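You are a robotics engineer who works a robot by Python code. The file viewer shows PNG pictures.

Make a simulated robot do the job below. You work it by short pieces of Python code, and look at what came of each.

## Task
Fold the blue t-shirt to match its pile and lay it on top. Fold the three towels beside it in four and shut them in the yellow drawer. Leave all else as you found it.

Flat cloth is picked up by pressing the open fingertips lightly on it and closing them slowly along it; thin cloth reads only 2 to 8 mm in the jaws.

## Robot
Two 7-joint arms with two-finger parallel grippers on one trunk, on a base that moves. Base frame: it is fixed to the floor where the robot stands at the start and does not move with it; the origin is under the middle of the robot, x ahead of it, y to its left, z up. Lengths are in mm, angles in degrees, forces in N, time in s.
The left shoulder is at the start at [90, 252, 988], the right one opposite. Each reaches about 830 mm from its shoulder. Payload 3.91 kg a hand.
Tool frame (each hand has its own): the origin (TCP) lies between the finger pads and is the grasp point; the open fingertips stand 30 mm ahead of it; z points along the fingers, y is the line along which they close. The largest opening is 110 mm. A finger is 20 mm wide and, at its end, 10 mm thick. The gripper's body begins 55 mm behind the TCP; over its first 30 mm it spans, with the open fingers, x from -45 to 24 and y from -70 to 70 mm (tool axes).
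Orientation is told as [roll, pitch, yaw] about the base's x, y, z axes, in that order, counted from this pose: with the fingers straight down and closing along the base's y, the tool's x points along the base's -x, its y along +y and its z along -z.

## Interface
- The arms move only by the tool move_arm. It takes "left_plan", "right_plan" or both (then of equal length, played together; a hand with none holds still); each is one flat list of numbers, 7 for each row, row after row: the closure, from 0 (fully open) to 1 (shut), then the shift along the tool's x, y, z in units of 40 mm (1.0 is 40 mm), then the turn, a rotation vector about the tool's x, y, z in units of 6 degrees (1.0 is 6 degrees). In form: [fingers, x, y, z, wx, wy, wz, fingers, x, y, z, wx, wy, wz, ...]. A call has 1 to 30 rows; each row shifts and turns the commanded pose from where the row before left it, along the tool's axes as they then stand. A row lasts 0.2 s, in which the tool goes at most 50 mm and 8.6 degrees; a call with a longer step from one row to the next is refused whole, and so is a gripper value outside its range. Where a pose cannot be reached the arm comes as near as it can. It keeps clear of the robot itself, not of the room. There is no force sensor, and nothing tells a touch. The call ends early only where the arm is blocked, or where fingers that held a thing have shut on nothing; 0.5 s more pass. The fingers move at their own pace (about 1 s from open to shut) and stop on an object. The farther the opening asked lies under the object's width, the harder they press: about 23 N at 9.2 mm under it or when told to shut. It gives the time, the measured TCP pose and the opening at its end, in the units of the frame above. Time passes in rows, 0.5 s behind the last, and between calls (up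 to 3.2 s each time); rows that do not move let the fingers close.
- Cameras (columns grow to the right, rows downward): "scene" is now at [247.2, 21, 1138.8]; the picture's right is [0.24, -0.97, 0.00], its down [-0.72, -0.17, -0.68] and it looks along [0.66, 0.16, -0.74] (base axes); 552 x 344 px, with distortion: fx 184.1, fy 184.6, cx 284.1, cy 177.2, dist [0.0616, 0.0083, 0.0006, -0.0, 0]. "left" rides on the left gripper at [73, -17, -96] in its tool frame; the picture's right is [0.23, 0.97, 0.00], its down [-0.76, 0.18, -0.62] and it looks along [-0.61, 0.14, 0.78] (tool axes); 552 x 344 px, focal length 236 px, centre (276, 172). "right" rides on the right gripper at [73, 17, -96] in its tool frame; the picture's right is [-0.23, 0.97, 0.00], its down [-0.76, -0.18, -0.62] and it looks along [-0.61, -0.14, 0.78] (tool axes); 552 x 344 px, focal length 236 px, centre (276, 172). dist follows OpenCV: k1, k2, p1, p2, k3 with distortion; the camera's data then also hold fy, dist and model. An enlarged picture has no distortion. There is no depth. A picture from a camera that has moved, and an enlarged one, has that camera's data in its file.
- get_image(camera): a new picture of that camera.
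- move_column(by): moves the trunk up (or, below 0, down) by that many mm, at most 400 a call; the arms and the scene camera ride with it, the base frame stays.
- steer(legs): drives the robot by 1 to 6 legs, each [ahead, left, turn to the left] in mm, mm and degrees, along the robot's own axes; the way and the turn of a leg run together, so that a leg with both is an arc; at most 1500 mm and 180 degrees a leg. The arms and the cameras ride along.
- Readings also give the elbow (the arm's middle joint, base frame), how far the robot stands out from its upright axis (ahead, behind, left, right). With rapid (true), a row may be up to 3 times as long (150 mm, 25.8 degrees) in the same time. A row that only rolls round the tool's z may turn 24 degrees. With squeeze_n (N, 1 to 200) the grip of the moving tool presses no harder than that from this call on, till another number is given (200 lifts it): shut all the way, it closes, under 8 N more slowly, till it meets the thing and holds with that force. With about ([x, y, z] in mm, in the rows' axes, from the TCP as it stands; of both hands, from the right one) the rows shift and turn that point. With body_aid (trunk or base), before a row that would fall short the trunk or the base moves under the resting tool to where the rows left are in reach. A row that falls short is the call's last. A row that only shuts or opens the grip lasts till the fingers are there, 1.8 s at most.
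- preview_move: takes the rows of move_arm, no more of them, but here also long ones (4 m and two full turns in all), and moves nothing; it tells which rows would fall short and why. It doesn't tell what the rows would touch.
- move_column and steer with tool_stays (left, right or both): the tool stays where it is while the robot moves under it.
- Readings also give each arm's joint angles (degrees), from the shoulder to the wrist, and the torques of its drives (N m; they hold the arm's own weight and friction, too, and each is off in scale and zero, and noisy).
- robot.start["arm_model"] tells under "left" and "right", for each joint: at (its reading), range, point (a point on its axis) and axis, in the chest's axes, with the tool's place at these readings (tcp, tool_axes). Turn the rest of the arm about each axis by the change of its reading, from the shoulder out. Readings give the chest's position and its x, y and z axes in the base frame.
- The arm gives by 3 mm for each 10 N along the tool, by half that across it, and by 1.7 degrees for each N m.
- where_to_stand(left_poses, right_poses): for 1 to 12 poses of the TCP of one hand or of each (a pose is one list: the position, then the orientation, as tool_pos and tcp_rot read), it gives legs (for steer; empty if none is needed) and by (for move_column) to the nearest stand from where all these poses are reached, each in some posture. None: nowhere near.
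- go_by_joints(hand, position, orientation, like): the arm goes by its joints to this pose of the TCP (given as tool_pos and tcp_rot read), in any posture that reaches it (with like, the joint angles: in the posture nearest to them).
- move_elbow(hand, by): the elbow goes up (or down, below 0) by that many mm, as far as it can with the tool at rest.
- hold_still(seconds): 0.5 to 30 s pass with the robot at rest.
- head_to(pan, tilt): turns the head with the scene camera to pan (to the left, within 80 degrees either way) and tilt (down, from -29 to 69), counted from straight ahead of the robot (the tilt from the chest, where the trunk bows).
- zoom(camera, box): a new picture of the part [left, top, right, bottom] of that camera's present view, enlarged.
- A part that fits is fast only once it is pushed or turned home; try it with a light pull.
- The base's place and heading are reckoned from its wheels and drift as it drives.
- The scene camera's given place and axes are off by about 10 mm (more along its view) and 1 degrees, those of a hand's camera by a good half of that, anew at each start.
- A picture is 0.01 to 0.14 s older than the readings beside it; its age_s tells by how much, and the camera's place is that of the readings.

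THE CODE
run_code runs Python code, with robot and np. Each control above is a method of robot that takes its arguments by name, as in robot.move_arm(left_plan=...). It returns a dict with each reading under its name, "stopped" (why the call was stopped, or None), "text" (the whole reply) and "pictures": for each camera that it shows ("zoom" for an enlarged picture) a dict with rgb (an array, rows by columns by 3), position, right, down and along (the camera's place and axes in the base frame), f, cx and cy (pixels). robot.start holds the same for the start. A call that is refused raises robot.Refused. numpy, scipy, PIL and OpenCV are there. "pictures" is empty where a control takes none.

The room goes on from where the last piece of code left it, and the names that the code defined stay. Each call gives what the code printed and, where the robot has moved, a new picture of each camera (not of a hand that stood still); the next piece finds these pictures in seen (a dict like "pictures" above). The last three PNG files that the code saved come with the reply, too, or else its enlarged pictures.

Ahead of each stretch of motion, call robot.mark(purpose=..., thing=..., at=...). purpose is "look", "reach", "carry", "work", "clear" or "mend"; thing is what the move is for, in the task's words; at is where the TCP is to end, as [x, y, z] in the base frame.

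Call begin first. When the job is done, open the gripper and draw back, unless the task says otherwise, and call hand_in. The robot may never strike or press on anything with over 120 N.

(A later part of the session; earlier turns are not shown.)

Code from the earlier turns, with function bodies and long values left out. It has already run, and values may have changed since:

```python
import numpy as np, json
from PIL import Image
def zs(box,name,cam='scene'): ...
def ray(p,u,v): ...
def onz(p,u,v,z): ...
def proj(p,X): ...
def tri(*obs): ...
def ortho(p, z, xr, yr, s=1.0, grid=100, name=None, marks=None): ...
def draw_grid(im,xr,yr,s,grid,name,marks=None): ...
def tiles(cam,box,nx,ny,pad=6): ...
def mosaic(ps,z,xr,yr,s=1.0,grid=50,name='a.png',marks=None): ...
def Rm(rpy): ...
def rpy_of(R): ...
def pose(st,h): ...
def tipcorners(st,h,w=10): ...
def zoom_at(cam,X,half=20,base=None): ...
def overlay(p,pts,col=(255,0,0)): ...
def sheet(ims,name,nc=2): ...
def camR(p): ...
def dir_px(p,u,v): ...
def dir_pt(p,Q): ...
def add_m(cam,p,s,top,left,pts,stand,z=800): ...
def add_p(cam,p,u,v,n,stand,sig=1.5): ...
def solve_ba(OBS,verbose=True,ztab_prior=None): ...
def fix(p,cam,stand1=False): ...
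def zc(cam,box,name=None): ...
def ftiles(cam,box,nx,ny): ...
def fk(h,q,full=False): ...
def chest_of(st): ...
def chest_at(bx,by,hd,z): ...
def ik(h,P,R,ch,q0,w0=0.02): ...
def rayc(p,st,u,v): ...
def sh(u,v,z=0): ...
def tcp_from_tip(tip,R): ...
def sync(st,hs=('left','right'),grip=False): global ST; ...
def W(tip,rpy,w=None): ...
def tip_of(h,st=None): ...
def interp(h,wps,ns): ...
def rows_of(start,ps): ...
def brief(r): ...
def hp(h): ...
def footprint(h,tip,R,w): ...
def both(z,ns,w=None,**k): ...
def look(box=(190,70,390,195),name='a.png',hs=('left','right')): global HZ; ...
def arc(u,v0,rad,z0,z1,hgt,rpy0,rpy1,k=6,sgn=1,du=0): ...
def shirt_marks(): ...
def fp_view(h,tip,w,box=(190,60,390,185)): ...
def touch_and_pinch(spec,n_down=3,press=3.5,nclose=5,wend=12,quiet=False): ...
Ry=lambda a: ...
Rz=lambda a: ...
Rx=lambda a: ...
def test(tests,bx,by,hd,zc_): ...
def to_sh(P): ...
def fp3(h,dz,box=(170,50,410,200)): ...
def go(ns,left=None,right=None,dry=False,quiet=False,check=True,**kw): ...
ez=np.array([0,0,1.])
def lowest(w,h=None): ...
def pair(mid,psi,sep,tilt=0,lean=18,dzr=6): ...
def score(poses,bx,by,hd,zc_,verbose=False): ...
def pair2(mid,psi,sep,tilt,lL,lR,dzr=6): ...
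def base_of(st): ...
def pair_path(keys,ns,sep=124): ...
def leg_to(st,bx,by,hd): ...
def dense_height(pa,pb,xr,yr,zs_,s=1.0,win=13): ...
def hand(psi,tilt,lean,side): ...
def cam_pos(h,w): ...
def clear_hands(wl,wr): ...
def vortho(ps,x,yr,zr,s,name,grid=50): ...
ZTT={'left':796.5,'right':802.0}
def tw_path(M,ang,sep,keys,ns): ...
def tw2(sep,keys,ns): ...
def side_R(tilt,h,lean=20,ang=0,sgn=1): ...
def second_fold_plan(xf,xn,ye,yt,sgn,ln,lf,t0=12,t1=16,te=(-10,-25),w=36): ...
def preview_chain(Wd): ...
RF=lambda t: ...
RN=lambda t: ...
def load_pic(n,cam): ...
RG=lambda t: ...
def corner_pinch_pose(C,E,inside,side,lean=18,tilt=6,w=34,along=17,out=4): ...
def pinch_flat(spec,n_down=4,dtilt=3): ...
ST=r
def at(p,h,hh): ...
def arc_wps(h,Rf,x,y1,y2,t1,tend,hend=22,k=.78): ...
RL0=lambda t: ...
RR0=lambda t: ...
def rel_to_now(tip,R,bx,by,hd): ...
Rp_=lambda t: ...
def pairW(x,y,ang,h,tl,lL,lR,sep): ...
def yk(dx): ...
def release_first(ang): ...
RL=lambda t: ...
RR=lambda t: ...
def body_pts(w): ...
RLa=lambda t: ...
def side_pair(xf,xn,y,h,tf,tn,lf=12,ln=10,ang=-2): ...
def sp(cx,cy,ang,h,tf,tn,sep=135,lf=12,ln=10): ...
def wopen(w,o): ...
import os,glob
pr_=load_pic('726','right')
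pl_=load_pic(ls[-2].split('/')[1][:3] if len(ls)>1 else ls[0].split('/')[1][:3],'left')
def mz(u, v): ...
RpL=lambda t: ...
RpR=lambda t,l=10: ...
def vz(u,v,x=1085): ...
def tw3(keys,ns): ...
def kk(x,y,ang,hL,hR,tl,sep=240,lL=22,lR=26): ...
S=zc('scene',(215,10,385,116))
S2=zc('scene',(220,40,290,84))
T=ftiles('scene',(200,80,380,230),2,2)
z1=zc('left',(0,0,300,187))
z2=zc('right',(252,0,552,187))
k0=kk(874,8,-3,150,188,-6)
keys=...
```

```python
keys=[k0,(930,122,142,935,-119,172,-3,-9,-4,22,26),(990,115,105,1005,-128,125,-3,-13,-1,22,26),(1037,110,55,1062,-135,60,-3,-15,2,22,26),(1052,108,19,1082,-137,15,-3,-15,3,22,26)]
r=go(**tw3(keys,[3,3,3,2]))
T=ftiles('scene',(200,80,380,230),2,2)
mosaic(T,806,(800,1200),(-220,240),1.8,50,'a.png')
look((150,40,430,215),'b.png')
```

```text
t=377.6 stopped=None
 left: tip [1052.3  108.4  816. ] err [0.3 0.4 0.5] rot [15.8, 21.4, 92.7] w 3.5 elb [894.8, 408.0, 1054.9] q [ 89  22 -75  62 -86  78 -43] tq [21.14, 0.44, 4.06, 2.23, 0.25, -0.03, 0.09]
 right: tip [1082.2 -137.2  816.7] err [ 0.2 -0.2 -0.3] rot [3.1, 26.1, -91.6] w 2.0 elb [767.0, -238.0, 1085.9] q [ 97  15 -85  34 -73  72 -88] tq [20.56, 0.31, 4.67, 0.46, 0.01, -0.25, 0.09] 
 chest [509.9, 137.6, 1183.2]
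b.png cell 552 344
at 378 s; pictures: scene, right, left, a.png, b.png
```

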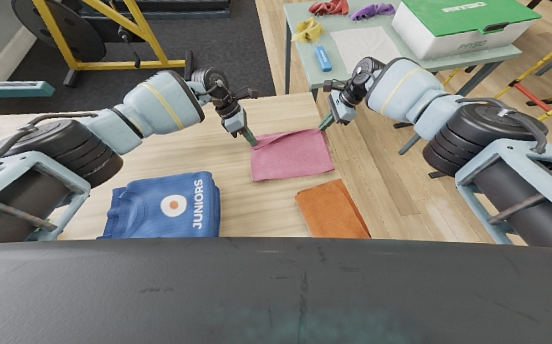

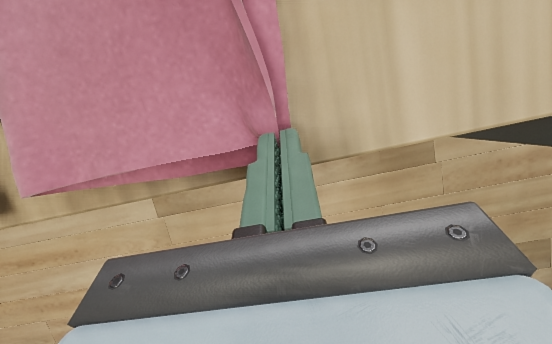

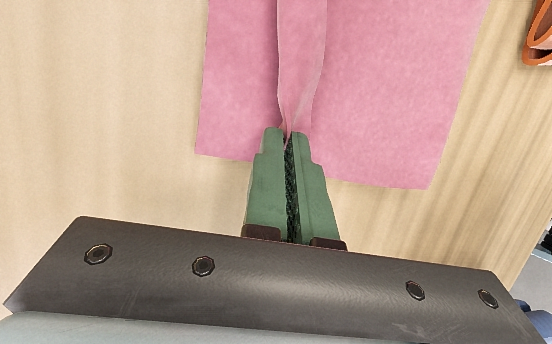

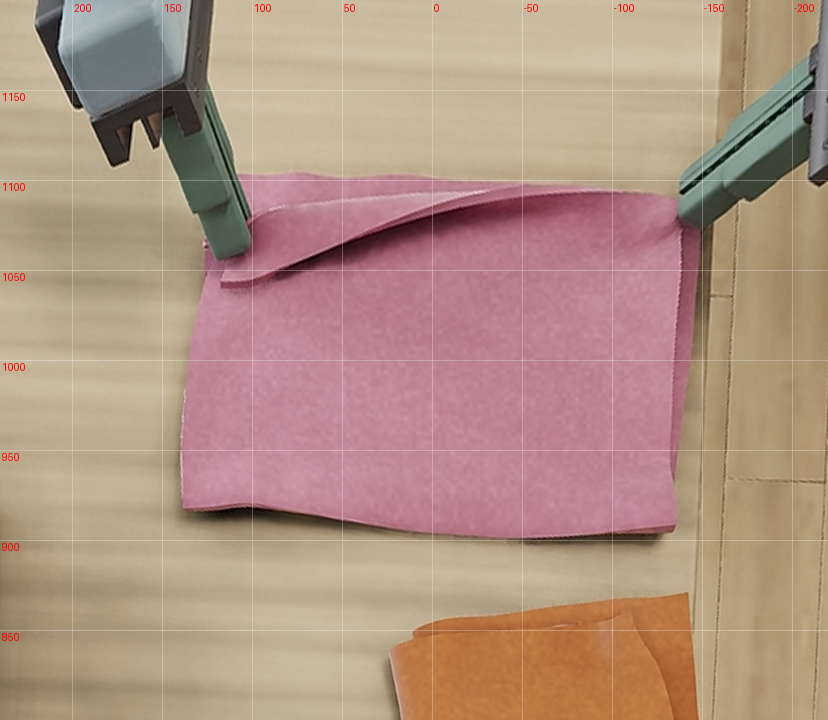

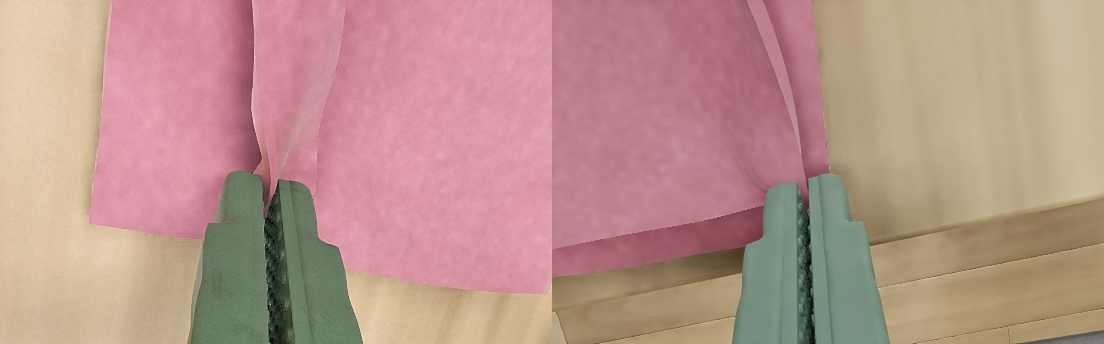

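```python
robot.mark(purpose='work',thing='pink towel',at=[1135,118,850])
zl,zr=ZTT['left'],ZTT['right']
HL=lambda t,l=18:hand(177,t,l,-1)
Lw=[W([1054,108,zl+36],HL(-4,20),40),W([1052,108,zl+32],HL(7),66),W([1052,108,zl+17.5],HL(8),66),W([1136,104,zl+17],HL(8),66),W([1140,108,zl+70],HL(8),50)]
tr=tip_of('right')
Rw=[None,None,None,None,W(tr+[12,-4,40],hand(177,8,26,1),34)]
r=go([2,2,2,6,4],left=Lw,right=Rw)
T=ftiles('scene',(200,80,380,230),2,2)
mosaic(T,806,(800,1200),(-220,240),1.8,50,'a.png')
look((150,0,500,220),'b.png')
```

```text
t=381.3 stopped=None
 left: tip [1141.   108.6  866.5] err [ 1.   0.6 -0. ] rot [-8.4, 18.0, 84.5] w 50.0 elb [907.1, 405.2, 1091.0] q [  96   22  -78   63 -100   70  -43] tq [23.19, 0.05, 4.74, 2.31, 0.13, -0.22, 0.09]
 right: tip [1094.1 -141.6  857.3] err [ 0.1 -0.6  0.3] rot [8.8, 25.9, -89.2] w 33.8 elb [759.0, -266.0, 1103.0] q [ 99  20 -85  44 -74  69 -84] tq [20.97, -0.24, 6.21, 0.8, 0.26, -0.32, 0.14] 
 chest [509.9, 137.6, 1183.1]
b.png cell 552 344
at 381 s; pictures: scene, right, left, a.png, b.png
```

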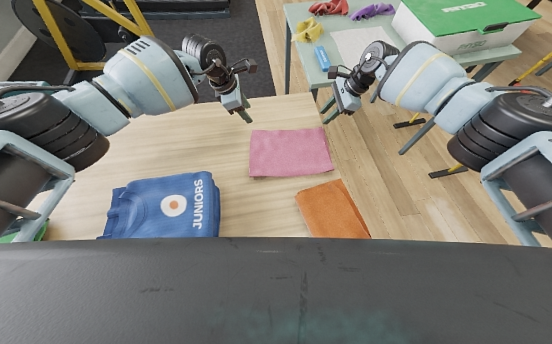

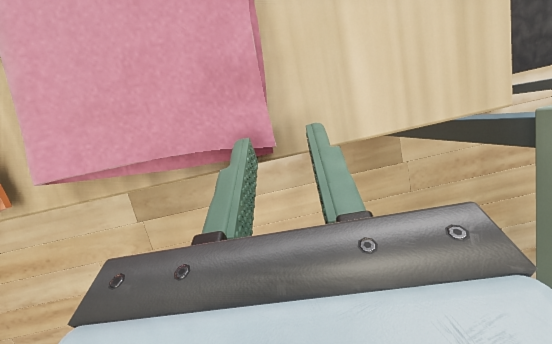

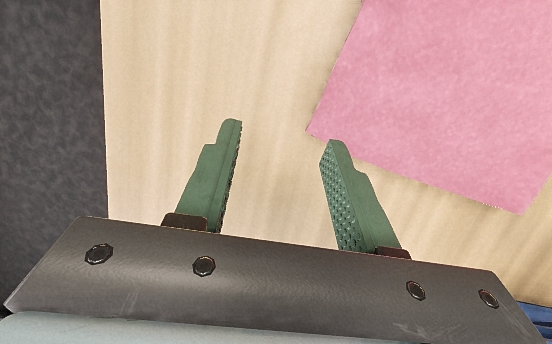

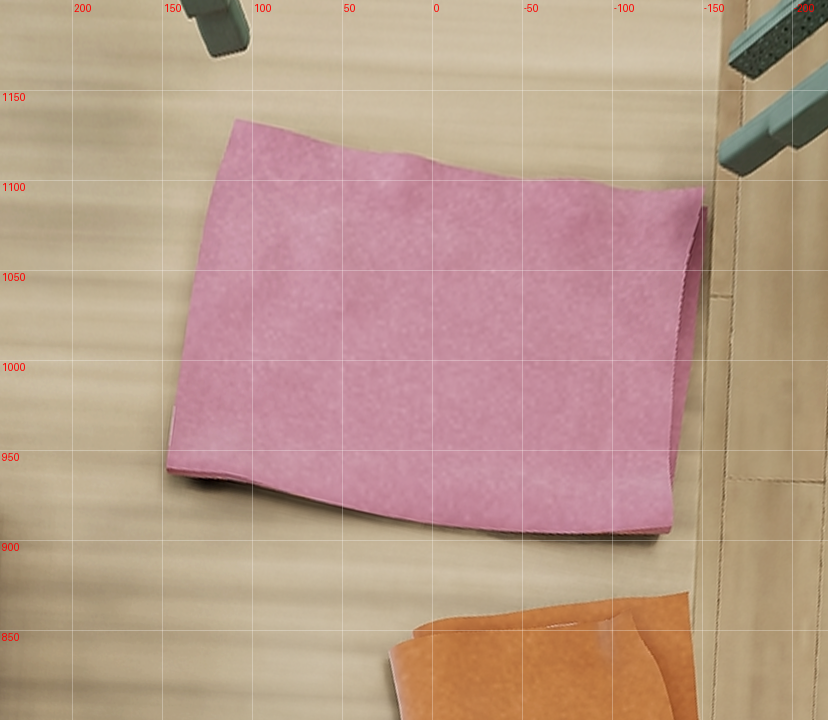

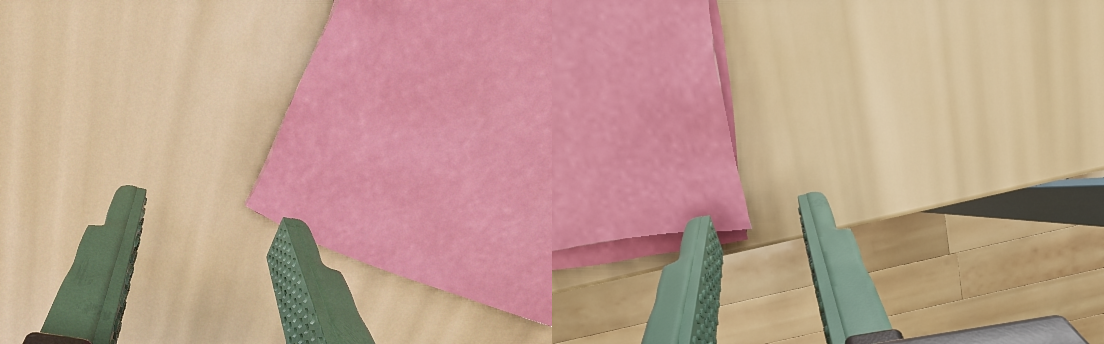

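```python
def pose6(w): return [float(v) for v in (*w[0],*rpy_of(w[1]))]
def fold2_poses(lf=16,ln=6,tfe=0):
    L=[W([1089,101,800],side_R(8,'far',10,-11)),W([1087,92,800],side_R(16,'far',10,-11)),W([1075,-10,895],side_R(8,'far',lf,-8)),W([1062,-118,820],side_R(tfe,'far',lf,-5.4)),W([1058,-158,820],side_R(12,'far',lf,-5.4))]
    R=[W([965,125,806],side_R(10,'near',ln,-11)),W([963,113,805],side_R(13,'near',ln,-11)),W([951,0,900],side_R(-5,'near',ln,-8)),W([938,-106,825],side_R(-20,'near',ln,-5.4)),W([934,-148,825],side_R(0,'near',ln,-5.4))]
    return L,R
for lf,ln,tfe in((16,6,0),(22,0,4),(12,10,-4)):
    L,R=fold2_poses(lf,ln,tfe)
    print(lf,ln,tfe,clear_hands(L[3],R[3]))
    print(preview_chain({'left':L,'right':R}))
    print(robot.where_to_stand(left_poses=[pose6(w) for w in L],right_poses=[pose6(w) for w in R])['text'])
```

```text
16 6 0 [('left cam to other body', 127, 'to wrist axis', 183), ('right cam to other body', 129, 'to wrist axis', 170), ('cam-cam', 250)]
left hand would fall short: row 4, 5 (row 4: the arm would meet the robot's body; short by 38.0 mm and 2.0 degrees; no clear posture reaches the last pose from here; it does with the base 100.0 mm ahead and 0.0 to the left; it does with the tool turned by [-22.0, -20.0, -1.0] degrees about the base axes; with body_aid the robot looks for a place from which the rows are in reach)
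legs: [[525.0, -375.0, 0.0], [0.0, 0.0, 90.0]]
by: 0.0
22 0 4 [('left cam to other body', 100, 'to wrist axis', 162), ('right cam to other body', 104, 'to wrist axis', 140), ('cam-cam', 225)]
left hand would fall short: row 1, 3, 4, 5 (row 1: the arm would meet the other arm; short by 7.0 mm and 7.0 degrees; no clear posture reaches the last pose from here; it does with the base 100.0 mm ahead and 0.0 to the left; it does with the tool turned by [-22.0, -20.0, -3.0] degrees about the base axes; with body_aid the robot looks for a place from which the rows are in reach)
right hand would fall short: row 1, 3 (row 1: the arm would meet the other arm; short by 20.0 mm and 6.0 degrees; another posture of the arm reaches the last pose; with body_aid the robot looks for a place from which the rows are in reach)
legs: [[0.0, 75.0, 0.0], [0.0, 0.0, -15.0]]
by: -100.0
12 10 -4 [('left cam to other body', 144, 'to wrist axis', 196), ('right cam to other body', 146, 'to wrist axis', 190), ('cam-cam', 266)]
left hand would fall short: row 4, 5 (row 4: the arm would meet the robot's body; short by 54.0 mm and 5.0 degrees; no clear posture reaches the last pose from here; it does with the base 100.0 mm ahead and 0.0 to the left; with body_aid the robot looks for a place from which the rows are in reach)
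legs: [[525.0, -375.0, 0.0], [0.0, 0.0, 90.0]]
by: 0.0
at 381 s; pictures: scene
```

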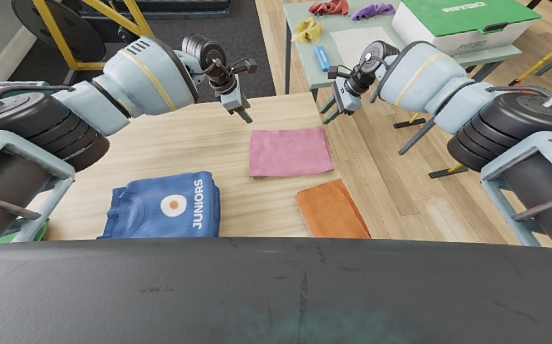

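```python
def as_if(ws,bx,by,hd):
    b,h=base_of(ST);Q=Rz(h-hd);return [(b+Q@(w[0]-[bx,by,0]),Q@w[1],w[2]) for w in ws]
for B_ in((471,147,-17),(471,147,-19),(495,147,-18),(495,160,-20),(495,120,-15),(500,140,-18)):
  for lf,ln,tfe in((14,8,0),(14,8,6)):
    L,R=fold2_poses(lf,ln,tfe)
    t=preview_chain({'left':as_if(L,*B_),'right':as_if(R,*B_)})
    print(B_,lf,ln,tfe,[l[:125] for l in t.split('\n')])
```

```text
(471, 147, -17) 14 8 0 ["left hand would fall short: row 4, 5 (row 4: the arm would meet the robot's body; short by 16.0 mm and 1.0 degrees; the last "]
(471, 147, -17) 14 8 6 ["left hand would fall short: row 5 (row 5: the arm would meet the robot's body; short by 30.0 mm and 5.0 degrees; the last pos"]
(471, 147, -19) 14 8 0 ["left hand would fall short: row 4, 5 (row 4: the arm would meet the robot's body; short by 4.0 mm and 0.0 degrees; the last p"]
(471, 147, -19) 14 8 6 ["left hand would fall short: row 5 (row 5: the arm would meet the robot's body; short by 3.0 mm and 0.0 degrees; the last pose"]
(495, 147, -18) 14 8 0 ['every row is in reach']
(495, 147, -18) 14 8 6 ['every row is in reach']
(495, 160, -20) 14 8 0 ['every row is in reach']
(495, 160, -20) 14 8 6 ['every row is in reach']
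(495, 120, -15) 14 8 0 ['every row is in reach']
(495, 120, -15) 14 8 6 ['every row is in reach']
(500, 140, -18) 14 8 0 ['every row is in reach']
(500, 140, -18) 14 8 6 ['every row is in reach']
at 381 s; pictures: scene
```

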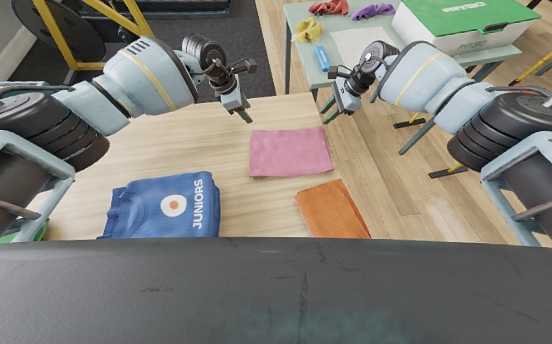

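```python
A=Image.fromarray(pr_['rgb'][0:260,0:200]).resize((600,780),Image.LANCZOS);Bm=Image.fromarray(pl_['rgb'][0:260,352:552]).resize((600,780),Image.LANCZOS)
sheet([A,Bm],'a.png')
print(tri((pr_,103,192),(pl_,535,42)),tri((pr_,45,15),(pl_,472,192)))
```

```text
a.png cell 600 780
(array([ -96.7, -156. ,  565.1]), [16.2, 16.2]) (array([203.3, 205.1, 758.7]), [21.1, 21.1])
at 381 s; pictures: a.png
```

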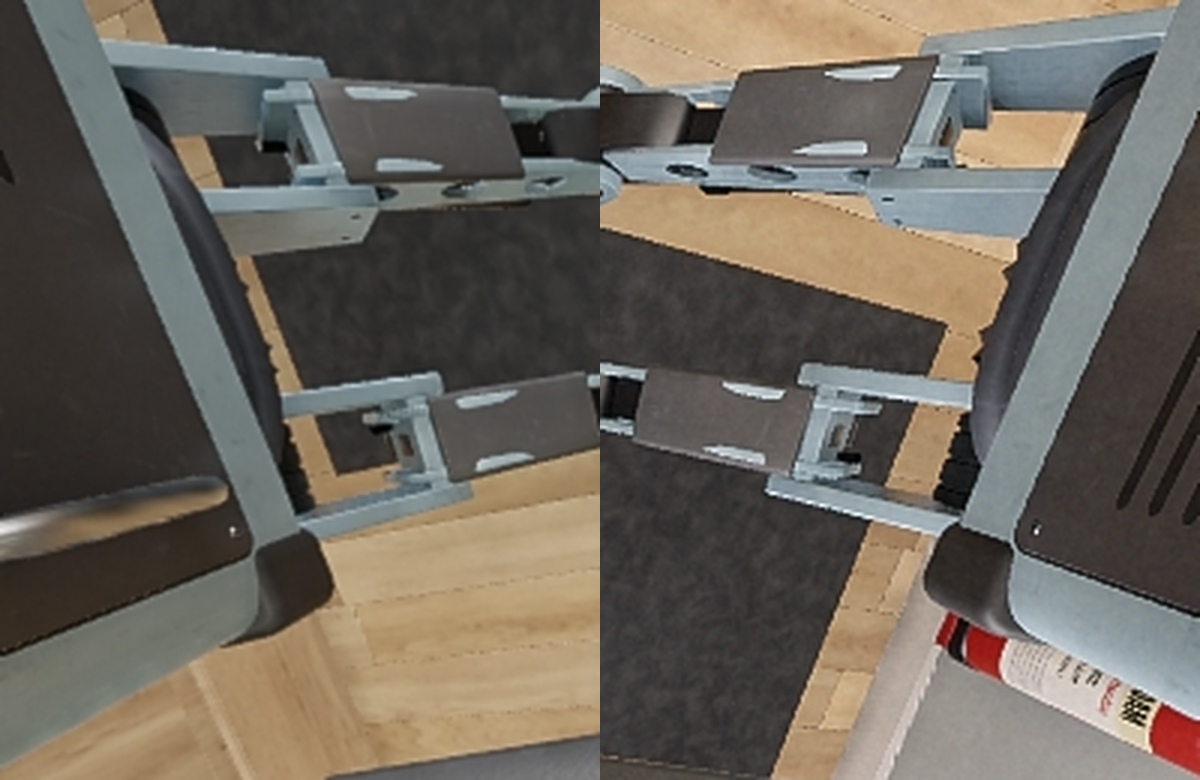

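```python
def inbase(p,u,v,bx,by,hd):
    o,d=ray(p,u,v);Q=Rz(-hd);return Q@(o-[bx,by,0]),Q@d
cands=[]
for f in sorted(glob.glob('pics/*_right.json'))[-30:]:
    j=json.load(open(f));p=np.array(j['position'])
    if abs(p[0]-890)<40 and 1100<p[2]<1160: print(f,p.round());cands.append(f)
p2=load_pic(cands[0].split('/')[1].split('_')[0],'right')
def tri_rays(rs):
    A=np.zeros((3,3));b=np.zeros(3)
    for o,d in rs:
        d=d/np.linalg.norm(d);M=np.eye(3)-np.outer(d,d);A+=M;b+=M@o
    return np.linalg.solve(A,b).round()
r1=inbase(pr_,108,190,299.4,32,-2.5);r2=inbase(p2,36,135,471.4,146.7,-13)
print(tri_rays([r1,r2]))
for z in(800,900,950,1000): print(z,(r1[0]+r1[1]*(z-r1[0][2])/r1[1][2]).round(),(r2[0]+r2[1]*(z-r2[0][2])/r2[1][2]).round())
```

```text
pics/916_right.json [ 900. -103. 1132.]
pics/918_right.json [ 900. -103. 1132.]
[ -33. -160.  805.]
800 [ -36. -159.  800.] [ -45. -163.  800.]
900 [  93. -140.  900.] [ 110. -157.  900.]
950 [ 157. -130.  950.] [ 187. -155.  950.]
1000 [ 221. -121. 1000.] [ 264. -152. 1000.]
at 381 s; pictures: none, as the robot has not moved
```

```python
robot.mark(purpose='reach',thing='pink towel',at=[1089,101,865])
r=robot.steer(legs=[leg_to(ST,494,152,-19.5)]);sync(r);print(r['stopped'],r['robot x, y, heading'])
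T=ftiles('scene',(190,90,350,220),2,2)
mosaic(T,806,(800,1200),(-220,280),1.8,50,'a.png')
brief(r)
```

```text
stopped in leg 1: the robot was blocked (the scanner: something stands in the base's way); the commanded pose is now the measured one [486.5, 145.5, -16.6]
t=383.9 stopped=stopped in leg 1: the robot was blocked (the scanner: something stands in the base's way); the commanded pose is now the measured one
 left: tip [1149.1   68.7  866.6] err [0. 0. 0.] rot [-8.4, 18.0, 80.8] w 50.0 elb [935.0, 380.1, 1091.0] q [  96   22  -78   64 -100   70  -42] tq [22.9, -0.1, 4.78, 1.88, 0.12, -0.27, 0.04]
 right: tip [1086.6 -177.7  856.9] err [0. 0. 0.] rot [8.8, 26.0, -92.9] w 33.8 elb [744.2, -279.9, 1103.1] q [ 99  20 -85  44 -74  69 -84] tq [20.7, 0.09, 5.75, 0.18, 0.22, -0.27, 0.09] 
 chest [521.8, 138.2, 1183.0]
at 384 s; pictures: scene, right, left, a.png
```

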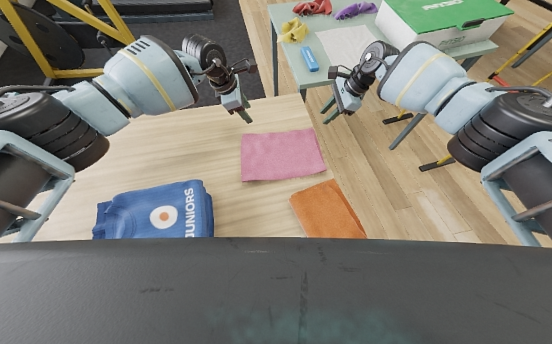

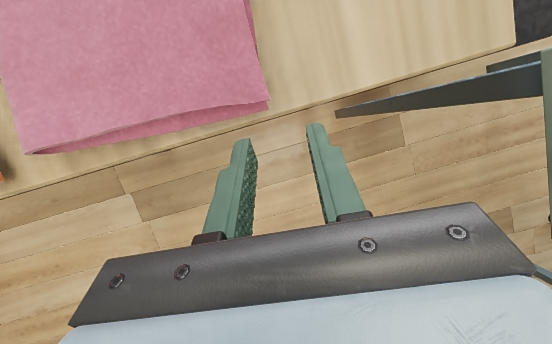

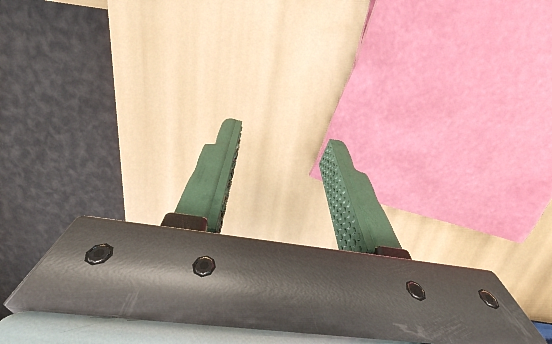

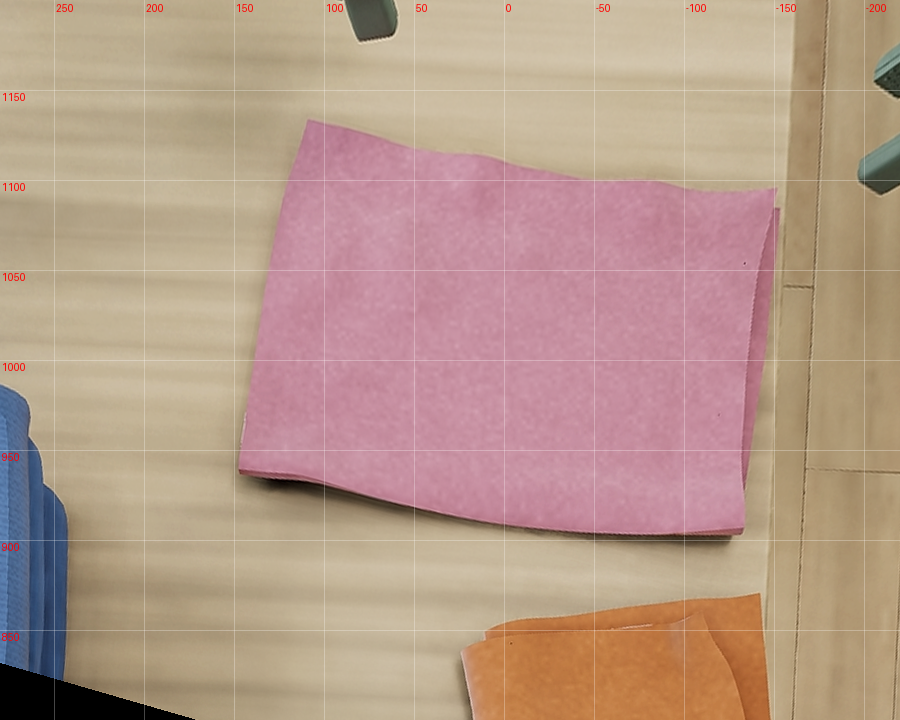

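```python
for lf,ln,tfe in((14,8,0),(14,8,4),(17,8,2),(18,6,4)):
    L,R=fold2_poses(lf,ln,tfe)
    for ts in(12,18):
        L[4]=W([1058,-154,820],side_R(ts,'far',lf,-5.4))
        t=preview_chain({'left':L,'right':R})
        print(lf,ln,tfe,ts,[l[:125] for l in t.split('\n')])
```

```text
14 8 0 12 ["left hand would fall short: row 4, 5 (row 4: the arm would meet the robot's body; short by 13.0 mm and 1.0 degrees; the last "]
14 8 0 18 ["left hand would fall short: row 4, 5 (row 4: the arm would meet the robot's body; short by 13.0 mm and 1.0 degrees; another p"]
14 8 4 12 ["left hand would fall short: row 5 (row 5: the arm would meet the robot's body; short by 30.0 mm and 7.0 degrees; the last pos"]
14 8 4 18 ['every row is in reach']
17 8 2 12 ['every row is in reach']
17 8 2 18 ['every row is in reach']
18 6 4 12 ['every row is in reach']
18 6 4 18 ['every row is in reach']
at 384 s; pictures: scene
```

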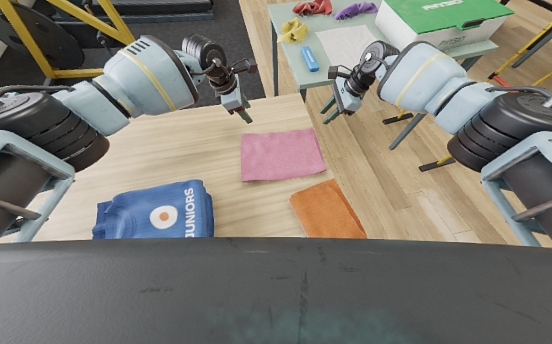

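```python
RL=lambda t,l=9:side_R(t,'far',l,-11);RR=lambda t:side_R(t,'near',9,-9)
Lp=W([1089,104,ZTT['left']+40],RL(8),44);Rp=W([966,125,ZTT['right']+40],RR(9),42)
Lm=W([1130,100,880],Rm([0,12,125]),46);Rmid=W([1005,-20,890],Rm([0,8,-50]),38)
P=go([6,7],left=[Lm,Lp],right=[Rmid,Rp],dry=True)
for i in (3,6,8,10,12): print(i,clear_hands(P['left'][i],P['right'][i]),np.linalg.norm(P['left'][i][0]-P['right'][i][0]).round())
r=go([6,7],left=[Lm,Lp],right=[Rmid,Rp])
sheet([fp3('left',36,(150,20,430,195)),fp3('right',36,(150,20,430,195))],'a.png')
```

```text
left max step 12.6 7.2
right max step 35.0 8.2
every row is in reach
3 [('left cam to other body', 135, 'to wrist axis', 208), ('right cam to other body', 117, 'to wrist axis', 187), ('cam-cam', 174)] 207.0
6 [('left cam to other body', 106, 'to wrist axis', 185), ('right cam to other body', 82, 'to wrist axis', 157), ('cam-cam', 206)] 162.0
8 [('left cam to other body', 108, 'to wrist axis', 188), ('right cam to other body', 89, 'to wrist axis', 166), ('cam-cam', 235)] 142.0
10 [('left cam to other body', 134, 'to wrist axis', 195), ('right cam to other body', 129, 'to wrist axis', 182), ('cam-cam', 259)] 130.0
12 [('left cam to other body', 152, 'to wrist axis', 197), ('right cam to other body', 152, 'to wrist axis', 197), ('cam-cam', 271)] 125.0
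t=387.2 stopped=None
 left: tip [1089.   103.6  836.6] err [ 0.  -0.4  0.1] rot [7.8, 8.7, 170.1] w 44.0 elb [923.9, 415.0, 1064.2] q [  90   28  -77   82 -113   78   59] tq [20.89, 0.62, 5.09, 2.58, 0.02, -0.15, -0.01]
 right: tip [965.8 125.1 842.2] err [-0.2  0.1  0.2] rot [-9.3, -9.1, -7.4] w 42.8 elb [799.1, -98.9, 1139.9] q [ 108  -13 -106   71 -101   81 -101] tq [16.54, -1.22, 7.61, -0.72, -0.14, 0.03, 0.13] 
 chest [521.7, 138.3, 1183.1]
a.png cell 552 344
at 387 s; pictures: scene, right, left, a.png
```

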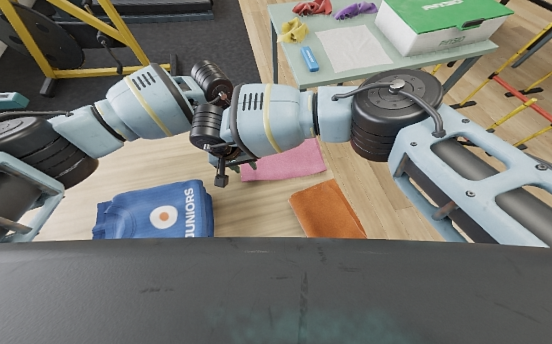

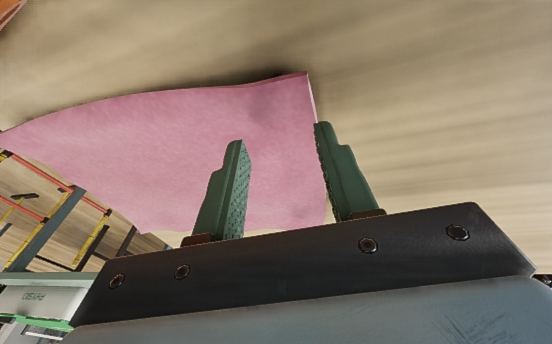

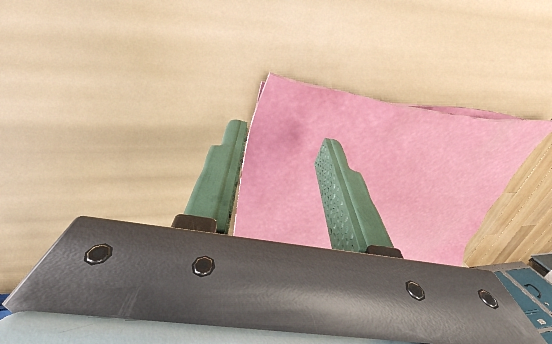

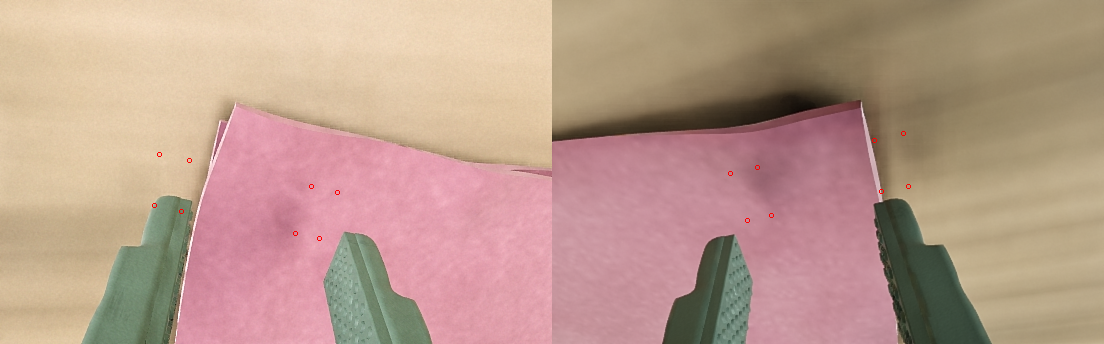

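```python
nl=Rz(-11)@[0,1,0];nr=Rz(-9)@[0,1,0]
cL=np.array([1093,103,0.])-nl*5;cR=np.array([966,125,0.])+nr*2
r=go([3,1],left=[W(cL+ez*807,RL(6.5),48),W(cL+ez*797.5,RL(6.5))],right=[W(cR+ez*813,RR(7.5),46),W(cR+ez*804,RR(7.5))],quiet=True)
e={h:(tip_of(h,r)-tip_of(h))[2].round(1) for h in('left','right')};print(e)
z0=[zc(h,(170,60,400,203))['rgb'] for h in('left','right')]
if min(e.values())>=2.5:
    r=go([3,4,1,1],left=[W(cL-nl*8+ez*797.5,RL(10),30),W(cL-nl*9+ez*797.5,RL(15),10),W(cL-nl*9+ez*797.5,RL(15),0),None],
      right=[W(cR-nr*7+ez*804,RR(10),30),W(cR-nr*11+ez*804,RR(13),10),W(cR-nr*12+ez*804,RR(13),0),None])
sheet(z0+[zc(h,(170,60,400,203))['rgb'] for h in('left','right')],'a.png')
```

```text
{'left': np.float64(2.9), 'right': np.float64(4.9)}
t=390.6 stopped=None
 left: tip [1089.4   88.   801. ] err [-1.  -1.3  3.5] rot [15.6, 8.6, 171.3] w 8.8 elb [913.9, 417.0, 1038.9] q [  85   28  -75   78 -112   69   55] tq [17.01, 1.75, 3.21, 0.92, -0.44, 0.12, 0.02]
 right: tip [964.4 116.3 808.6] err [-0.   1.1  4.6] rot [-13.2, -9.0, -6.9] w 9.5 elb [795.8, -84.0, 1121.2] q [ 105  -16 -110   66 -102   81 -103] tq [11.26, -0.88, 4.21, -0.53, 0.25, 0.21, 0.12] 
 chest [520.5, 138.4, 1183.0]
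a.png cell 552 344
at 391 s; pictures: scene, right, left, a.png
```

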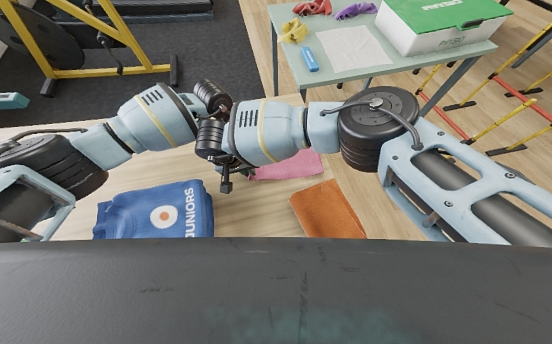

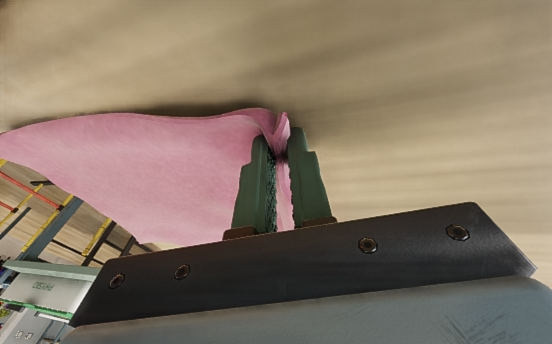

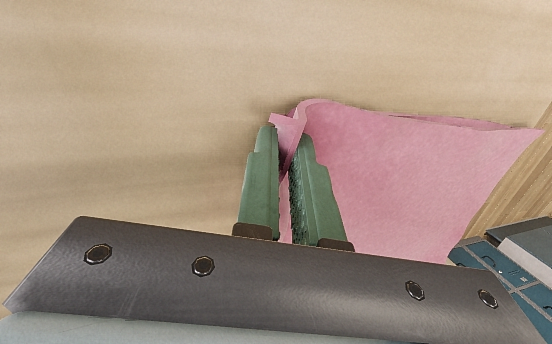

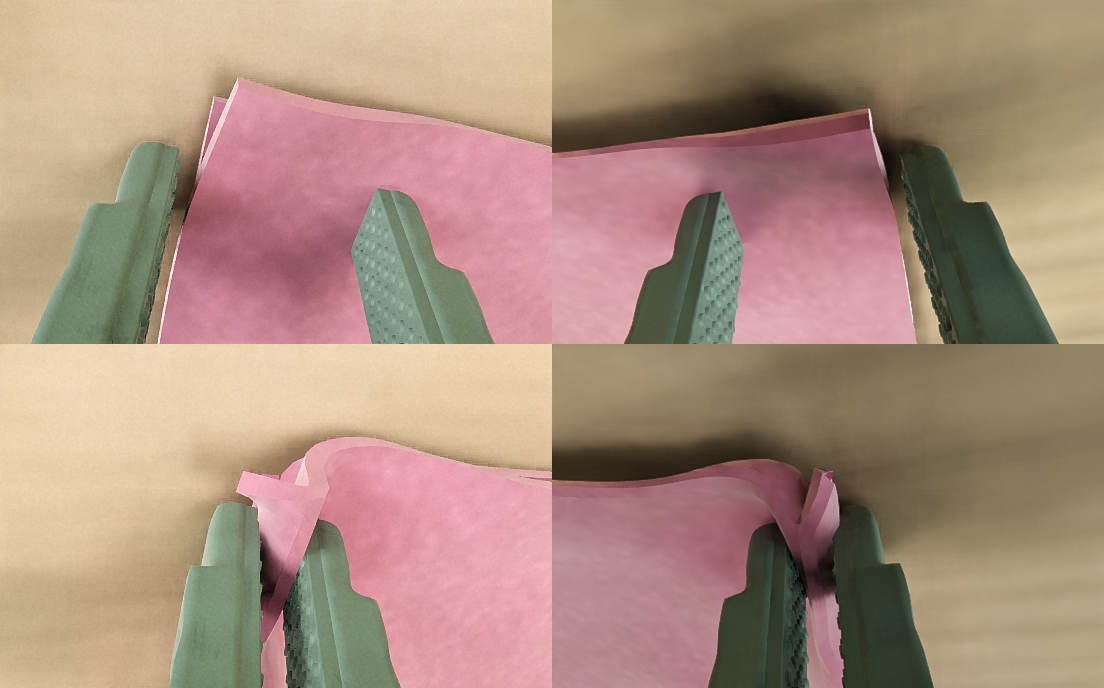

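```python
robot.mark(purpose='work',thing='pink towel',at=[1062,-112,850])
tl=tip_of('left');tr=tip_of('right')
r=go([2],left=[W(tl-nl*14+ez*50,side_R(13,'far',12,-10))],right=[W(tr-nr*14+ez*50,side_R(8,'near',8,-9))])
z1=zc('left',(220,70,350,151));z2=zc('right',(200,70,350,164))
sheet([z1['rgb'],z2['rgb']],'a.png')
T=ftiles('scene',(260,120,350,200),1,1)
mosaic(T,806,(820,1120),(-180,60),2.0,50,'b.png')
TL=ftiles('left',(300,60,552,280),2,2)
mosaic(TL,806,(860,1160),(-180,60),2.0,50,'c.png')
```

```text
t=391.5 stopped=None
 left: tip [1087.2   75.3  847.8] err [-0.5 -0.2  0.3] rot [13.3, 11.5, 172.7] w 7.5 elb [922.9, 412.1, 1059.1] q [  89   27  -75   84 -115   75   62] tq [20.97, -0.01, 5.48, 2.03, -0.06, -0.3, 0.0]
 right: tip [961.6 101.7 855. ] err [-0.7  0.4  1. ] rot [-8.1, -7.9, -7.8] w 7.0 elb [798.9, -129.1, 1148.9] q [ 110   -8 -105   77 -100   82 -101] tq [16.32, -1.71, 7.13, -0.92, -0.24, 0.06, 0.21] 
 chest [521.9, 138.1, 1182.9]
a.png cell 552 344
at 392 s; pictures: scene, right, left, a.png, b.png, c.png
```

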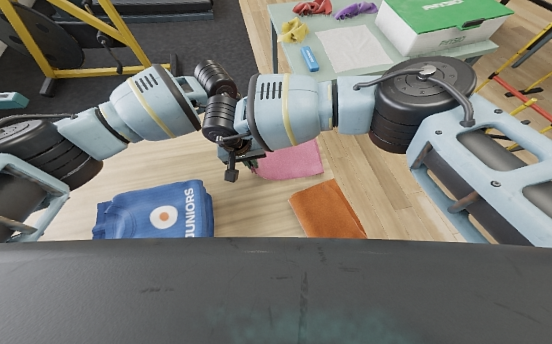

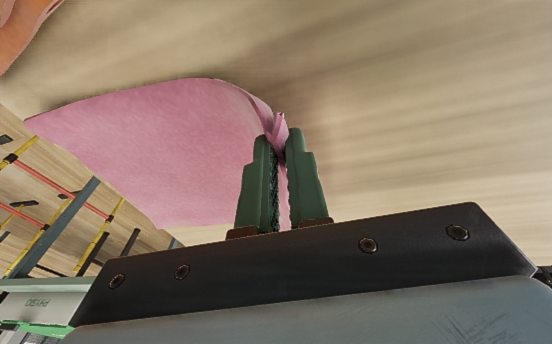

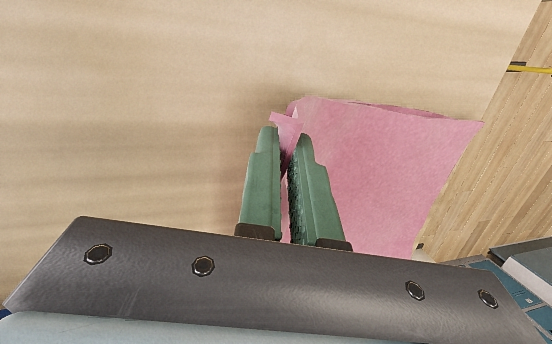

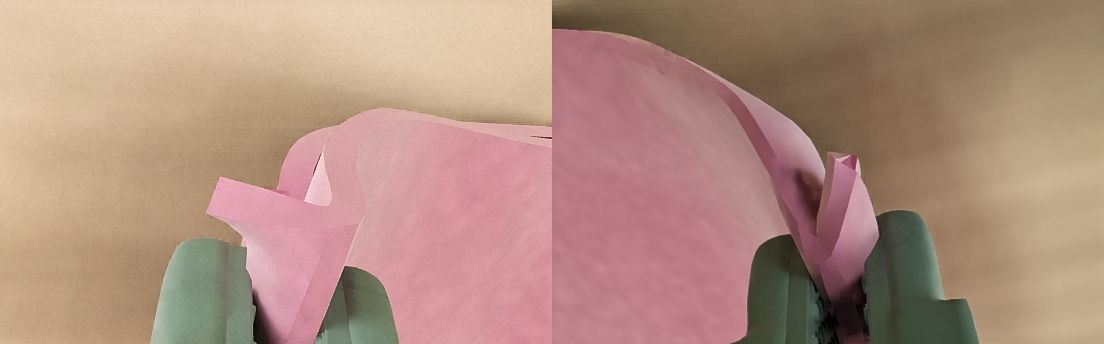

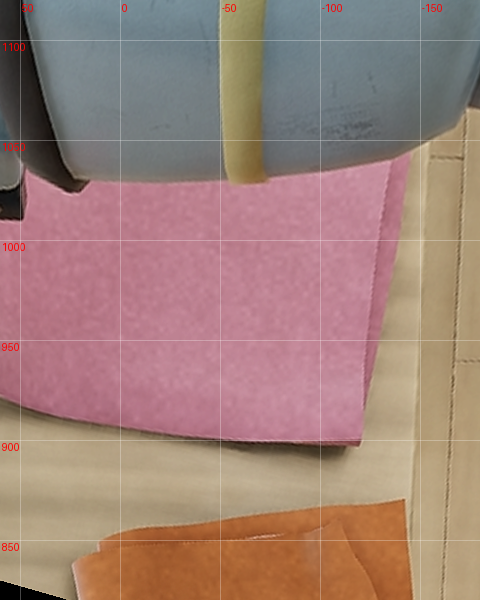

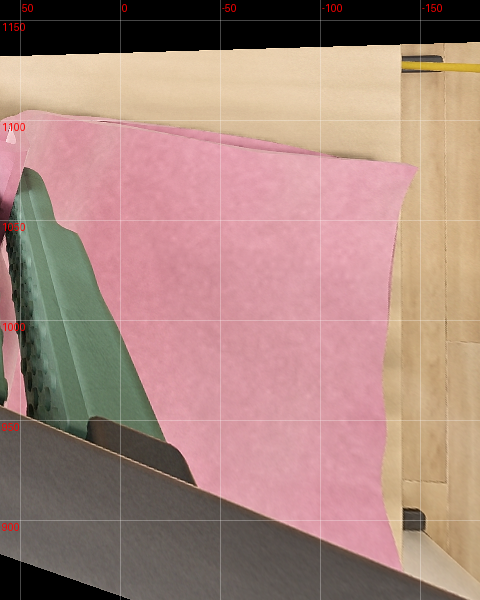

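```python
tl=tip_of('left');tr=tip_of('right');eL=np.array([1057.,-112,0]);eR=np.array([930.,-91,0])
def arc2(h,p0,p1,t0,t1,role,l0,l1,ang,hend=23):
    out=[]
    for a in np.linspace(0,np.pi,7)[2:]:
        s=(np.cos(np.pi/6)-np.cos(a))/(np.cos(np.pi/6)+1);u=(a-np.pi/6)/(5*np.pi/6)
        p=p0+(p1-p0)*s;p[2]=ZTT[h]+8+(hend-8)*a/np.pi+82*np.sin(a)
        out.append(W(p,side_R(t0+(t1-t0)*u,role,l0+(l1-l0)*min(1,u*1.5),ang)))
    return out
r=go([2]*5,left=arc2('left',tl,eL,13,1,'far',12,17,-9),right=arc2('right',tr,eR,8,-22,'near',8,8,-9))
look((100,30,400,217),'a.png')
```

```text
t=394.1 stopped=None
 left: tip [1056.  -111.8  820. ] err [-1.   0.2  0.5] rot [1.1, 17.2, 171.4] w 7.2 elb [866.0, 179.0, 1079.1] q [  94  -15  -84   39 -124   74   65] tq [21.12, -1.97, 2.71, 1.54, -0.39, -0.01, 0.08]
 right: tip [930.1 -91.1 826.8] err [ 0.1 -0.1  1.8] rot [22.3, -7.3, -12.1] w 6.8 elb [667.9, -367.0, 1113.0] q [ 101   40 -100  102  -97   52 -124] tq [13.37, 0.41, 6.32, 1.56, 0.18, -0.11, 0.09] 
 chest [521.4, 138.4, 1183.3]
a.png cell 552 344
at 394 s; pictures: scene, right, left, a.png
```

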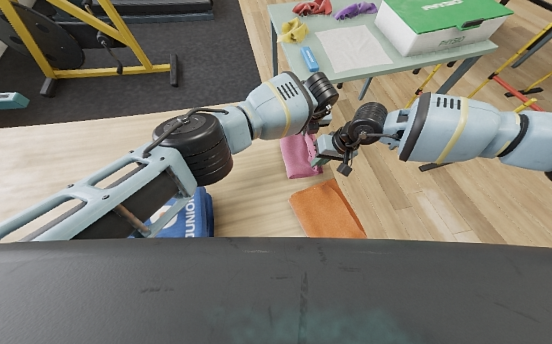

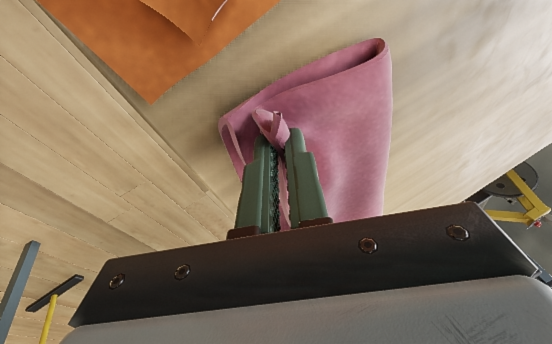

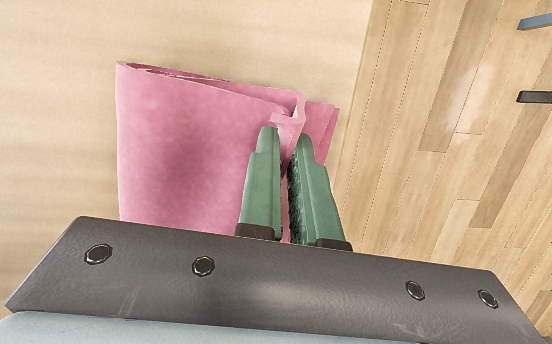

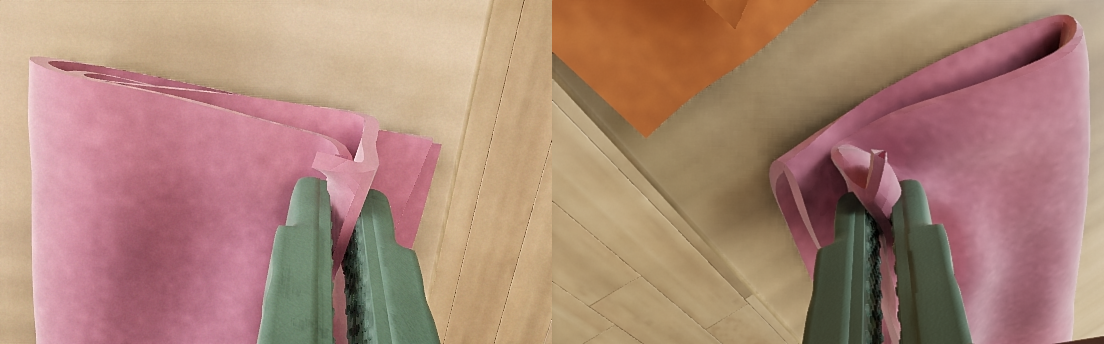

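```python
robot.mark(purpose='clear',thing='pink towel',at=[1045,-140,915])
n=Rz(-9)@[0,-1,0];zl,zr=ZTT['left'],ZTT['right']
FL=lambda t:side_R(t,'far',17,-9);FR=lambda t:side_R(t,'near',8,-9)
Lw=[W(eL+n*6+ez*(zl+28),FL(5),34),W(eL+n*44+ez*(zl+26),FL(17),36),W(eL+n*36+ez*(zl+90),FL(17),36)]
Rw=[W(eR+n*6+ez*(zr+26),FR(-12),34),W(eR+n*46+ez*(zr+23),FR(0),36),W(eR+n*44+ez*(zr+90),FR(0),36)]
r=go([3,4,3],left=Lw,right=Rw)
look((60,0,420,225),'a.png')
```

```text
t=396.6 stopped=None
 left: tip [1051.2 -148.   886.4] err [-0.2 -0.4 -0.1] rot [17.8, 16.2, 176.0] w 36.8 elb [892.0, 212.9, 1091.0] q [  96   -8  -78   53 -121   70   70] tq [21.93, -3.34, 4.06, 2.41, -0.03, -0.23, -0.02]
 right: tip [ 922.4 -135.1  892.6] err [-0.7 -0.6  0.6] rot [0.1, -7.8, -9.2] w 33.8 elb [692.0, -355.0, 1176.9] q [ 114   36 -103  106 -100   74 -115] tq [15.82, -0.66, 8.04, -0.8, -0.21, -0.12, 0.12] 
 chest [521.6, 138.0, 1183.4]
a.png cell 552 344
at 397 s; pictures: scene, right, left, a.png
```

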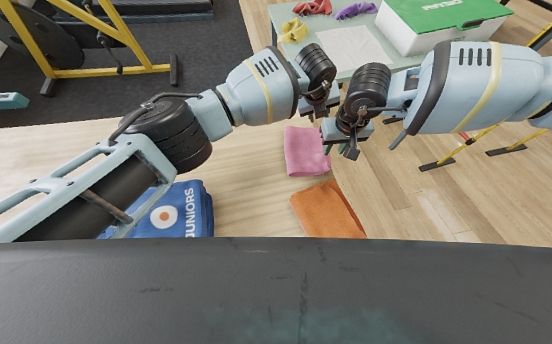

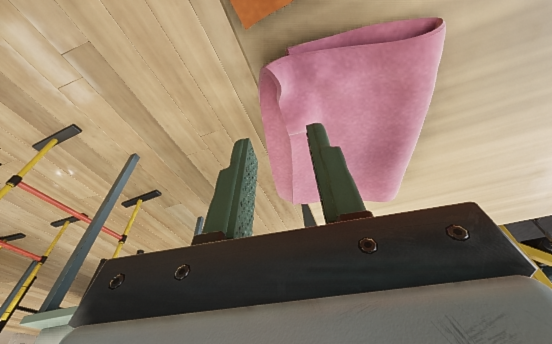

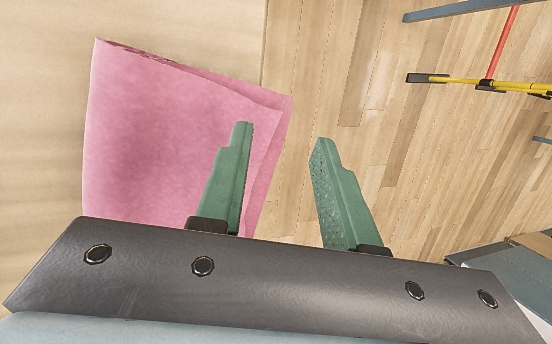

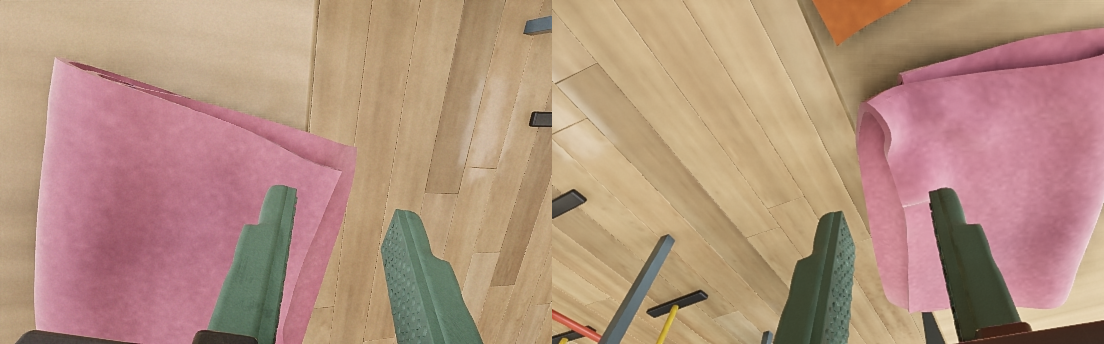

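```python
bar=np.array([591,161,715.]);u=Rz(177)@[1,0,0]
def handleW(pull,tilt,lean,w=None,back=0,side=-1,bar_=None):
    R=hand(177,tilt,lean,side);b=(bar if bar_ is None else bar_)+u*pull
    return W(b+R[:,2]*(14-back),R,w)
for B_ in((60,30,-3),(80,0,-3),(100,-20,-3)):
  for tl_,ln in((40,10),(40,20)):
    ws=[handleW(0,tl_,ln,26,60),handleW(0,tl_,ln),handleW(100,tl_,ln),handleW(200,tl_,ln),handleW(250,tl_,ln),handleW(300,tl_,ln)]
    rw=[W([700,-150,930],side_R(0,'near',8,0))]*6
    t=preview_chain({'left':as_if(ws,*B_),'right':as_if(rw,*B_)})
    print(B_,tl_,ln,[l[:135] for l in t.split('\n')])
```

```text
(60, 30, -3) 40 10 ['left hand would fall short: row 1, 2, 3, 4, 5, 6 (row 1: joint 5 at its end (1 is at the shoulder); short by 26.0 mm and 8.0 degrees; a']
(60, 30, -3) 40 20 ['every row is in reach']
(80, 0, -3) 40 10 ['left hand would fall short: row 1, 2, 3, 4, 5, 6 (row 1: joint 5 at its end (1 is at the shoulder); short by 42.0 mm and 12.0 degrees; ']
(80, 0, -3) 40 20 ['every row is in reach']
(100, -20, -3) 40 10 ['left hand would fall short: row 1, 2, 3, 4, 5, 6 (row 1: joint 5 at its end (1 is at the shoulder); short by 56.0 mm and 15.0 degrees; ']
(100, -20, -3) 40 20 ['every row is in reach']
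at 397 s; pictures: scene
```

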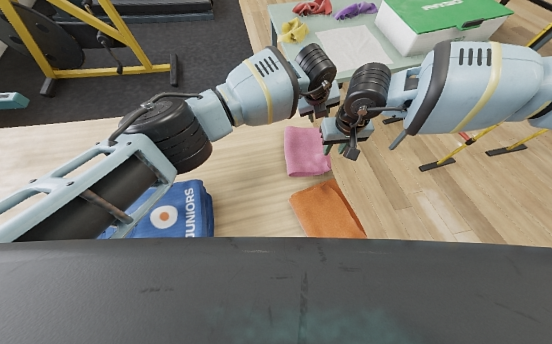

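```python
robot.mark(purpose='reach',thing='yellow drawer',at=[575,160,730])
r=robot.steer(legs=[leg_to(ST,90,-5,-3)]);sync(r);print(r['stopped'],r['robot x, y, heading']);brief(r)
```

```text
None [91.8, -0.3, -2.7]
t=399.9 stopped=None
 left: tip [ 711.2 -155.5  886.4] err [0. 0. 0.] rot [17.8, 16.2, -170.3] w 36.8 elb [471.0, 158.0, 1090.9] q [  96   -8  -78   53 -121   69   70] tq [21.68, -3.12, 3.98, 2.81, -0.09, -0.26, 0.05]
 right: tip [ 583.4 -173.5  892.5] err [0. 0. 0.] rot [0.1, -7.8, 4.4] w 33.8 elb [412.1, -441.9, 1176.2] q [ 114   36 -103  106 -100   74 -115] tq [15.34, -1.18, 8.22, -0.18, -0.3, -0.07, 0.08] 
 chest [128.8, -3.3, 1183.7]
at 400 s; pictures: scene, right, left
```

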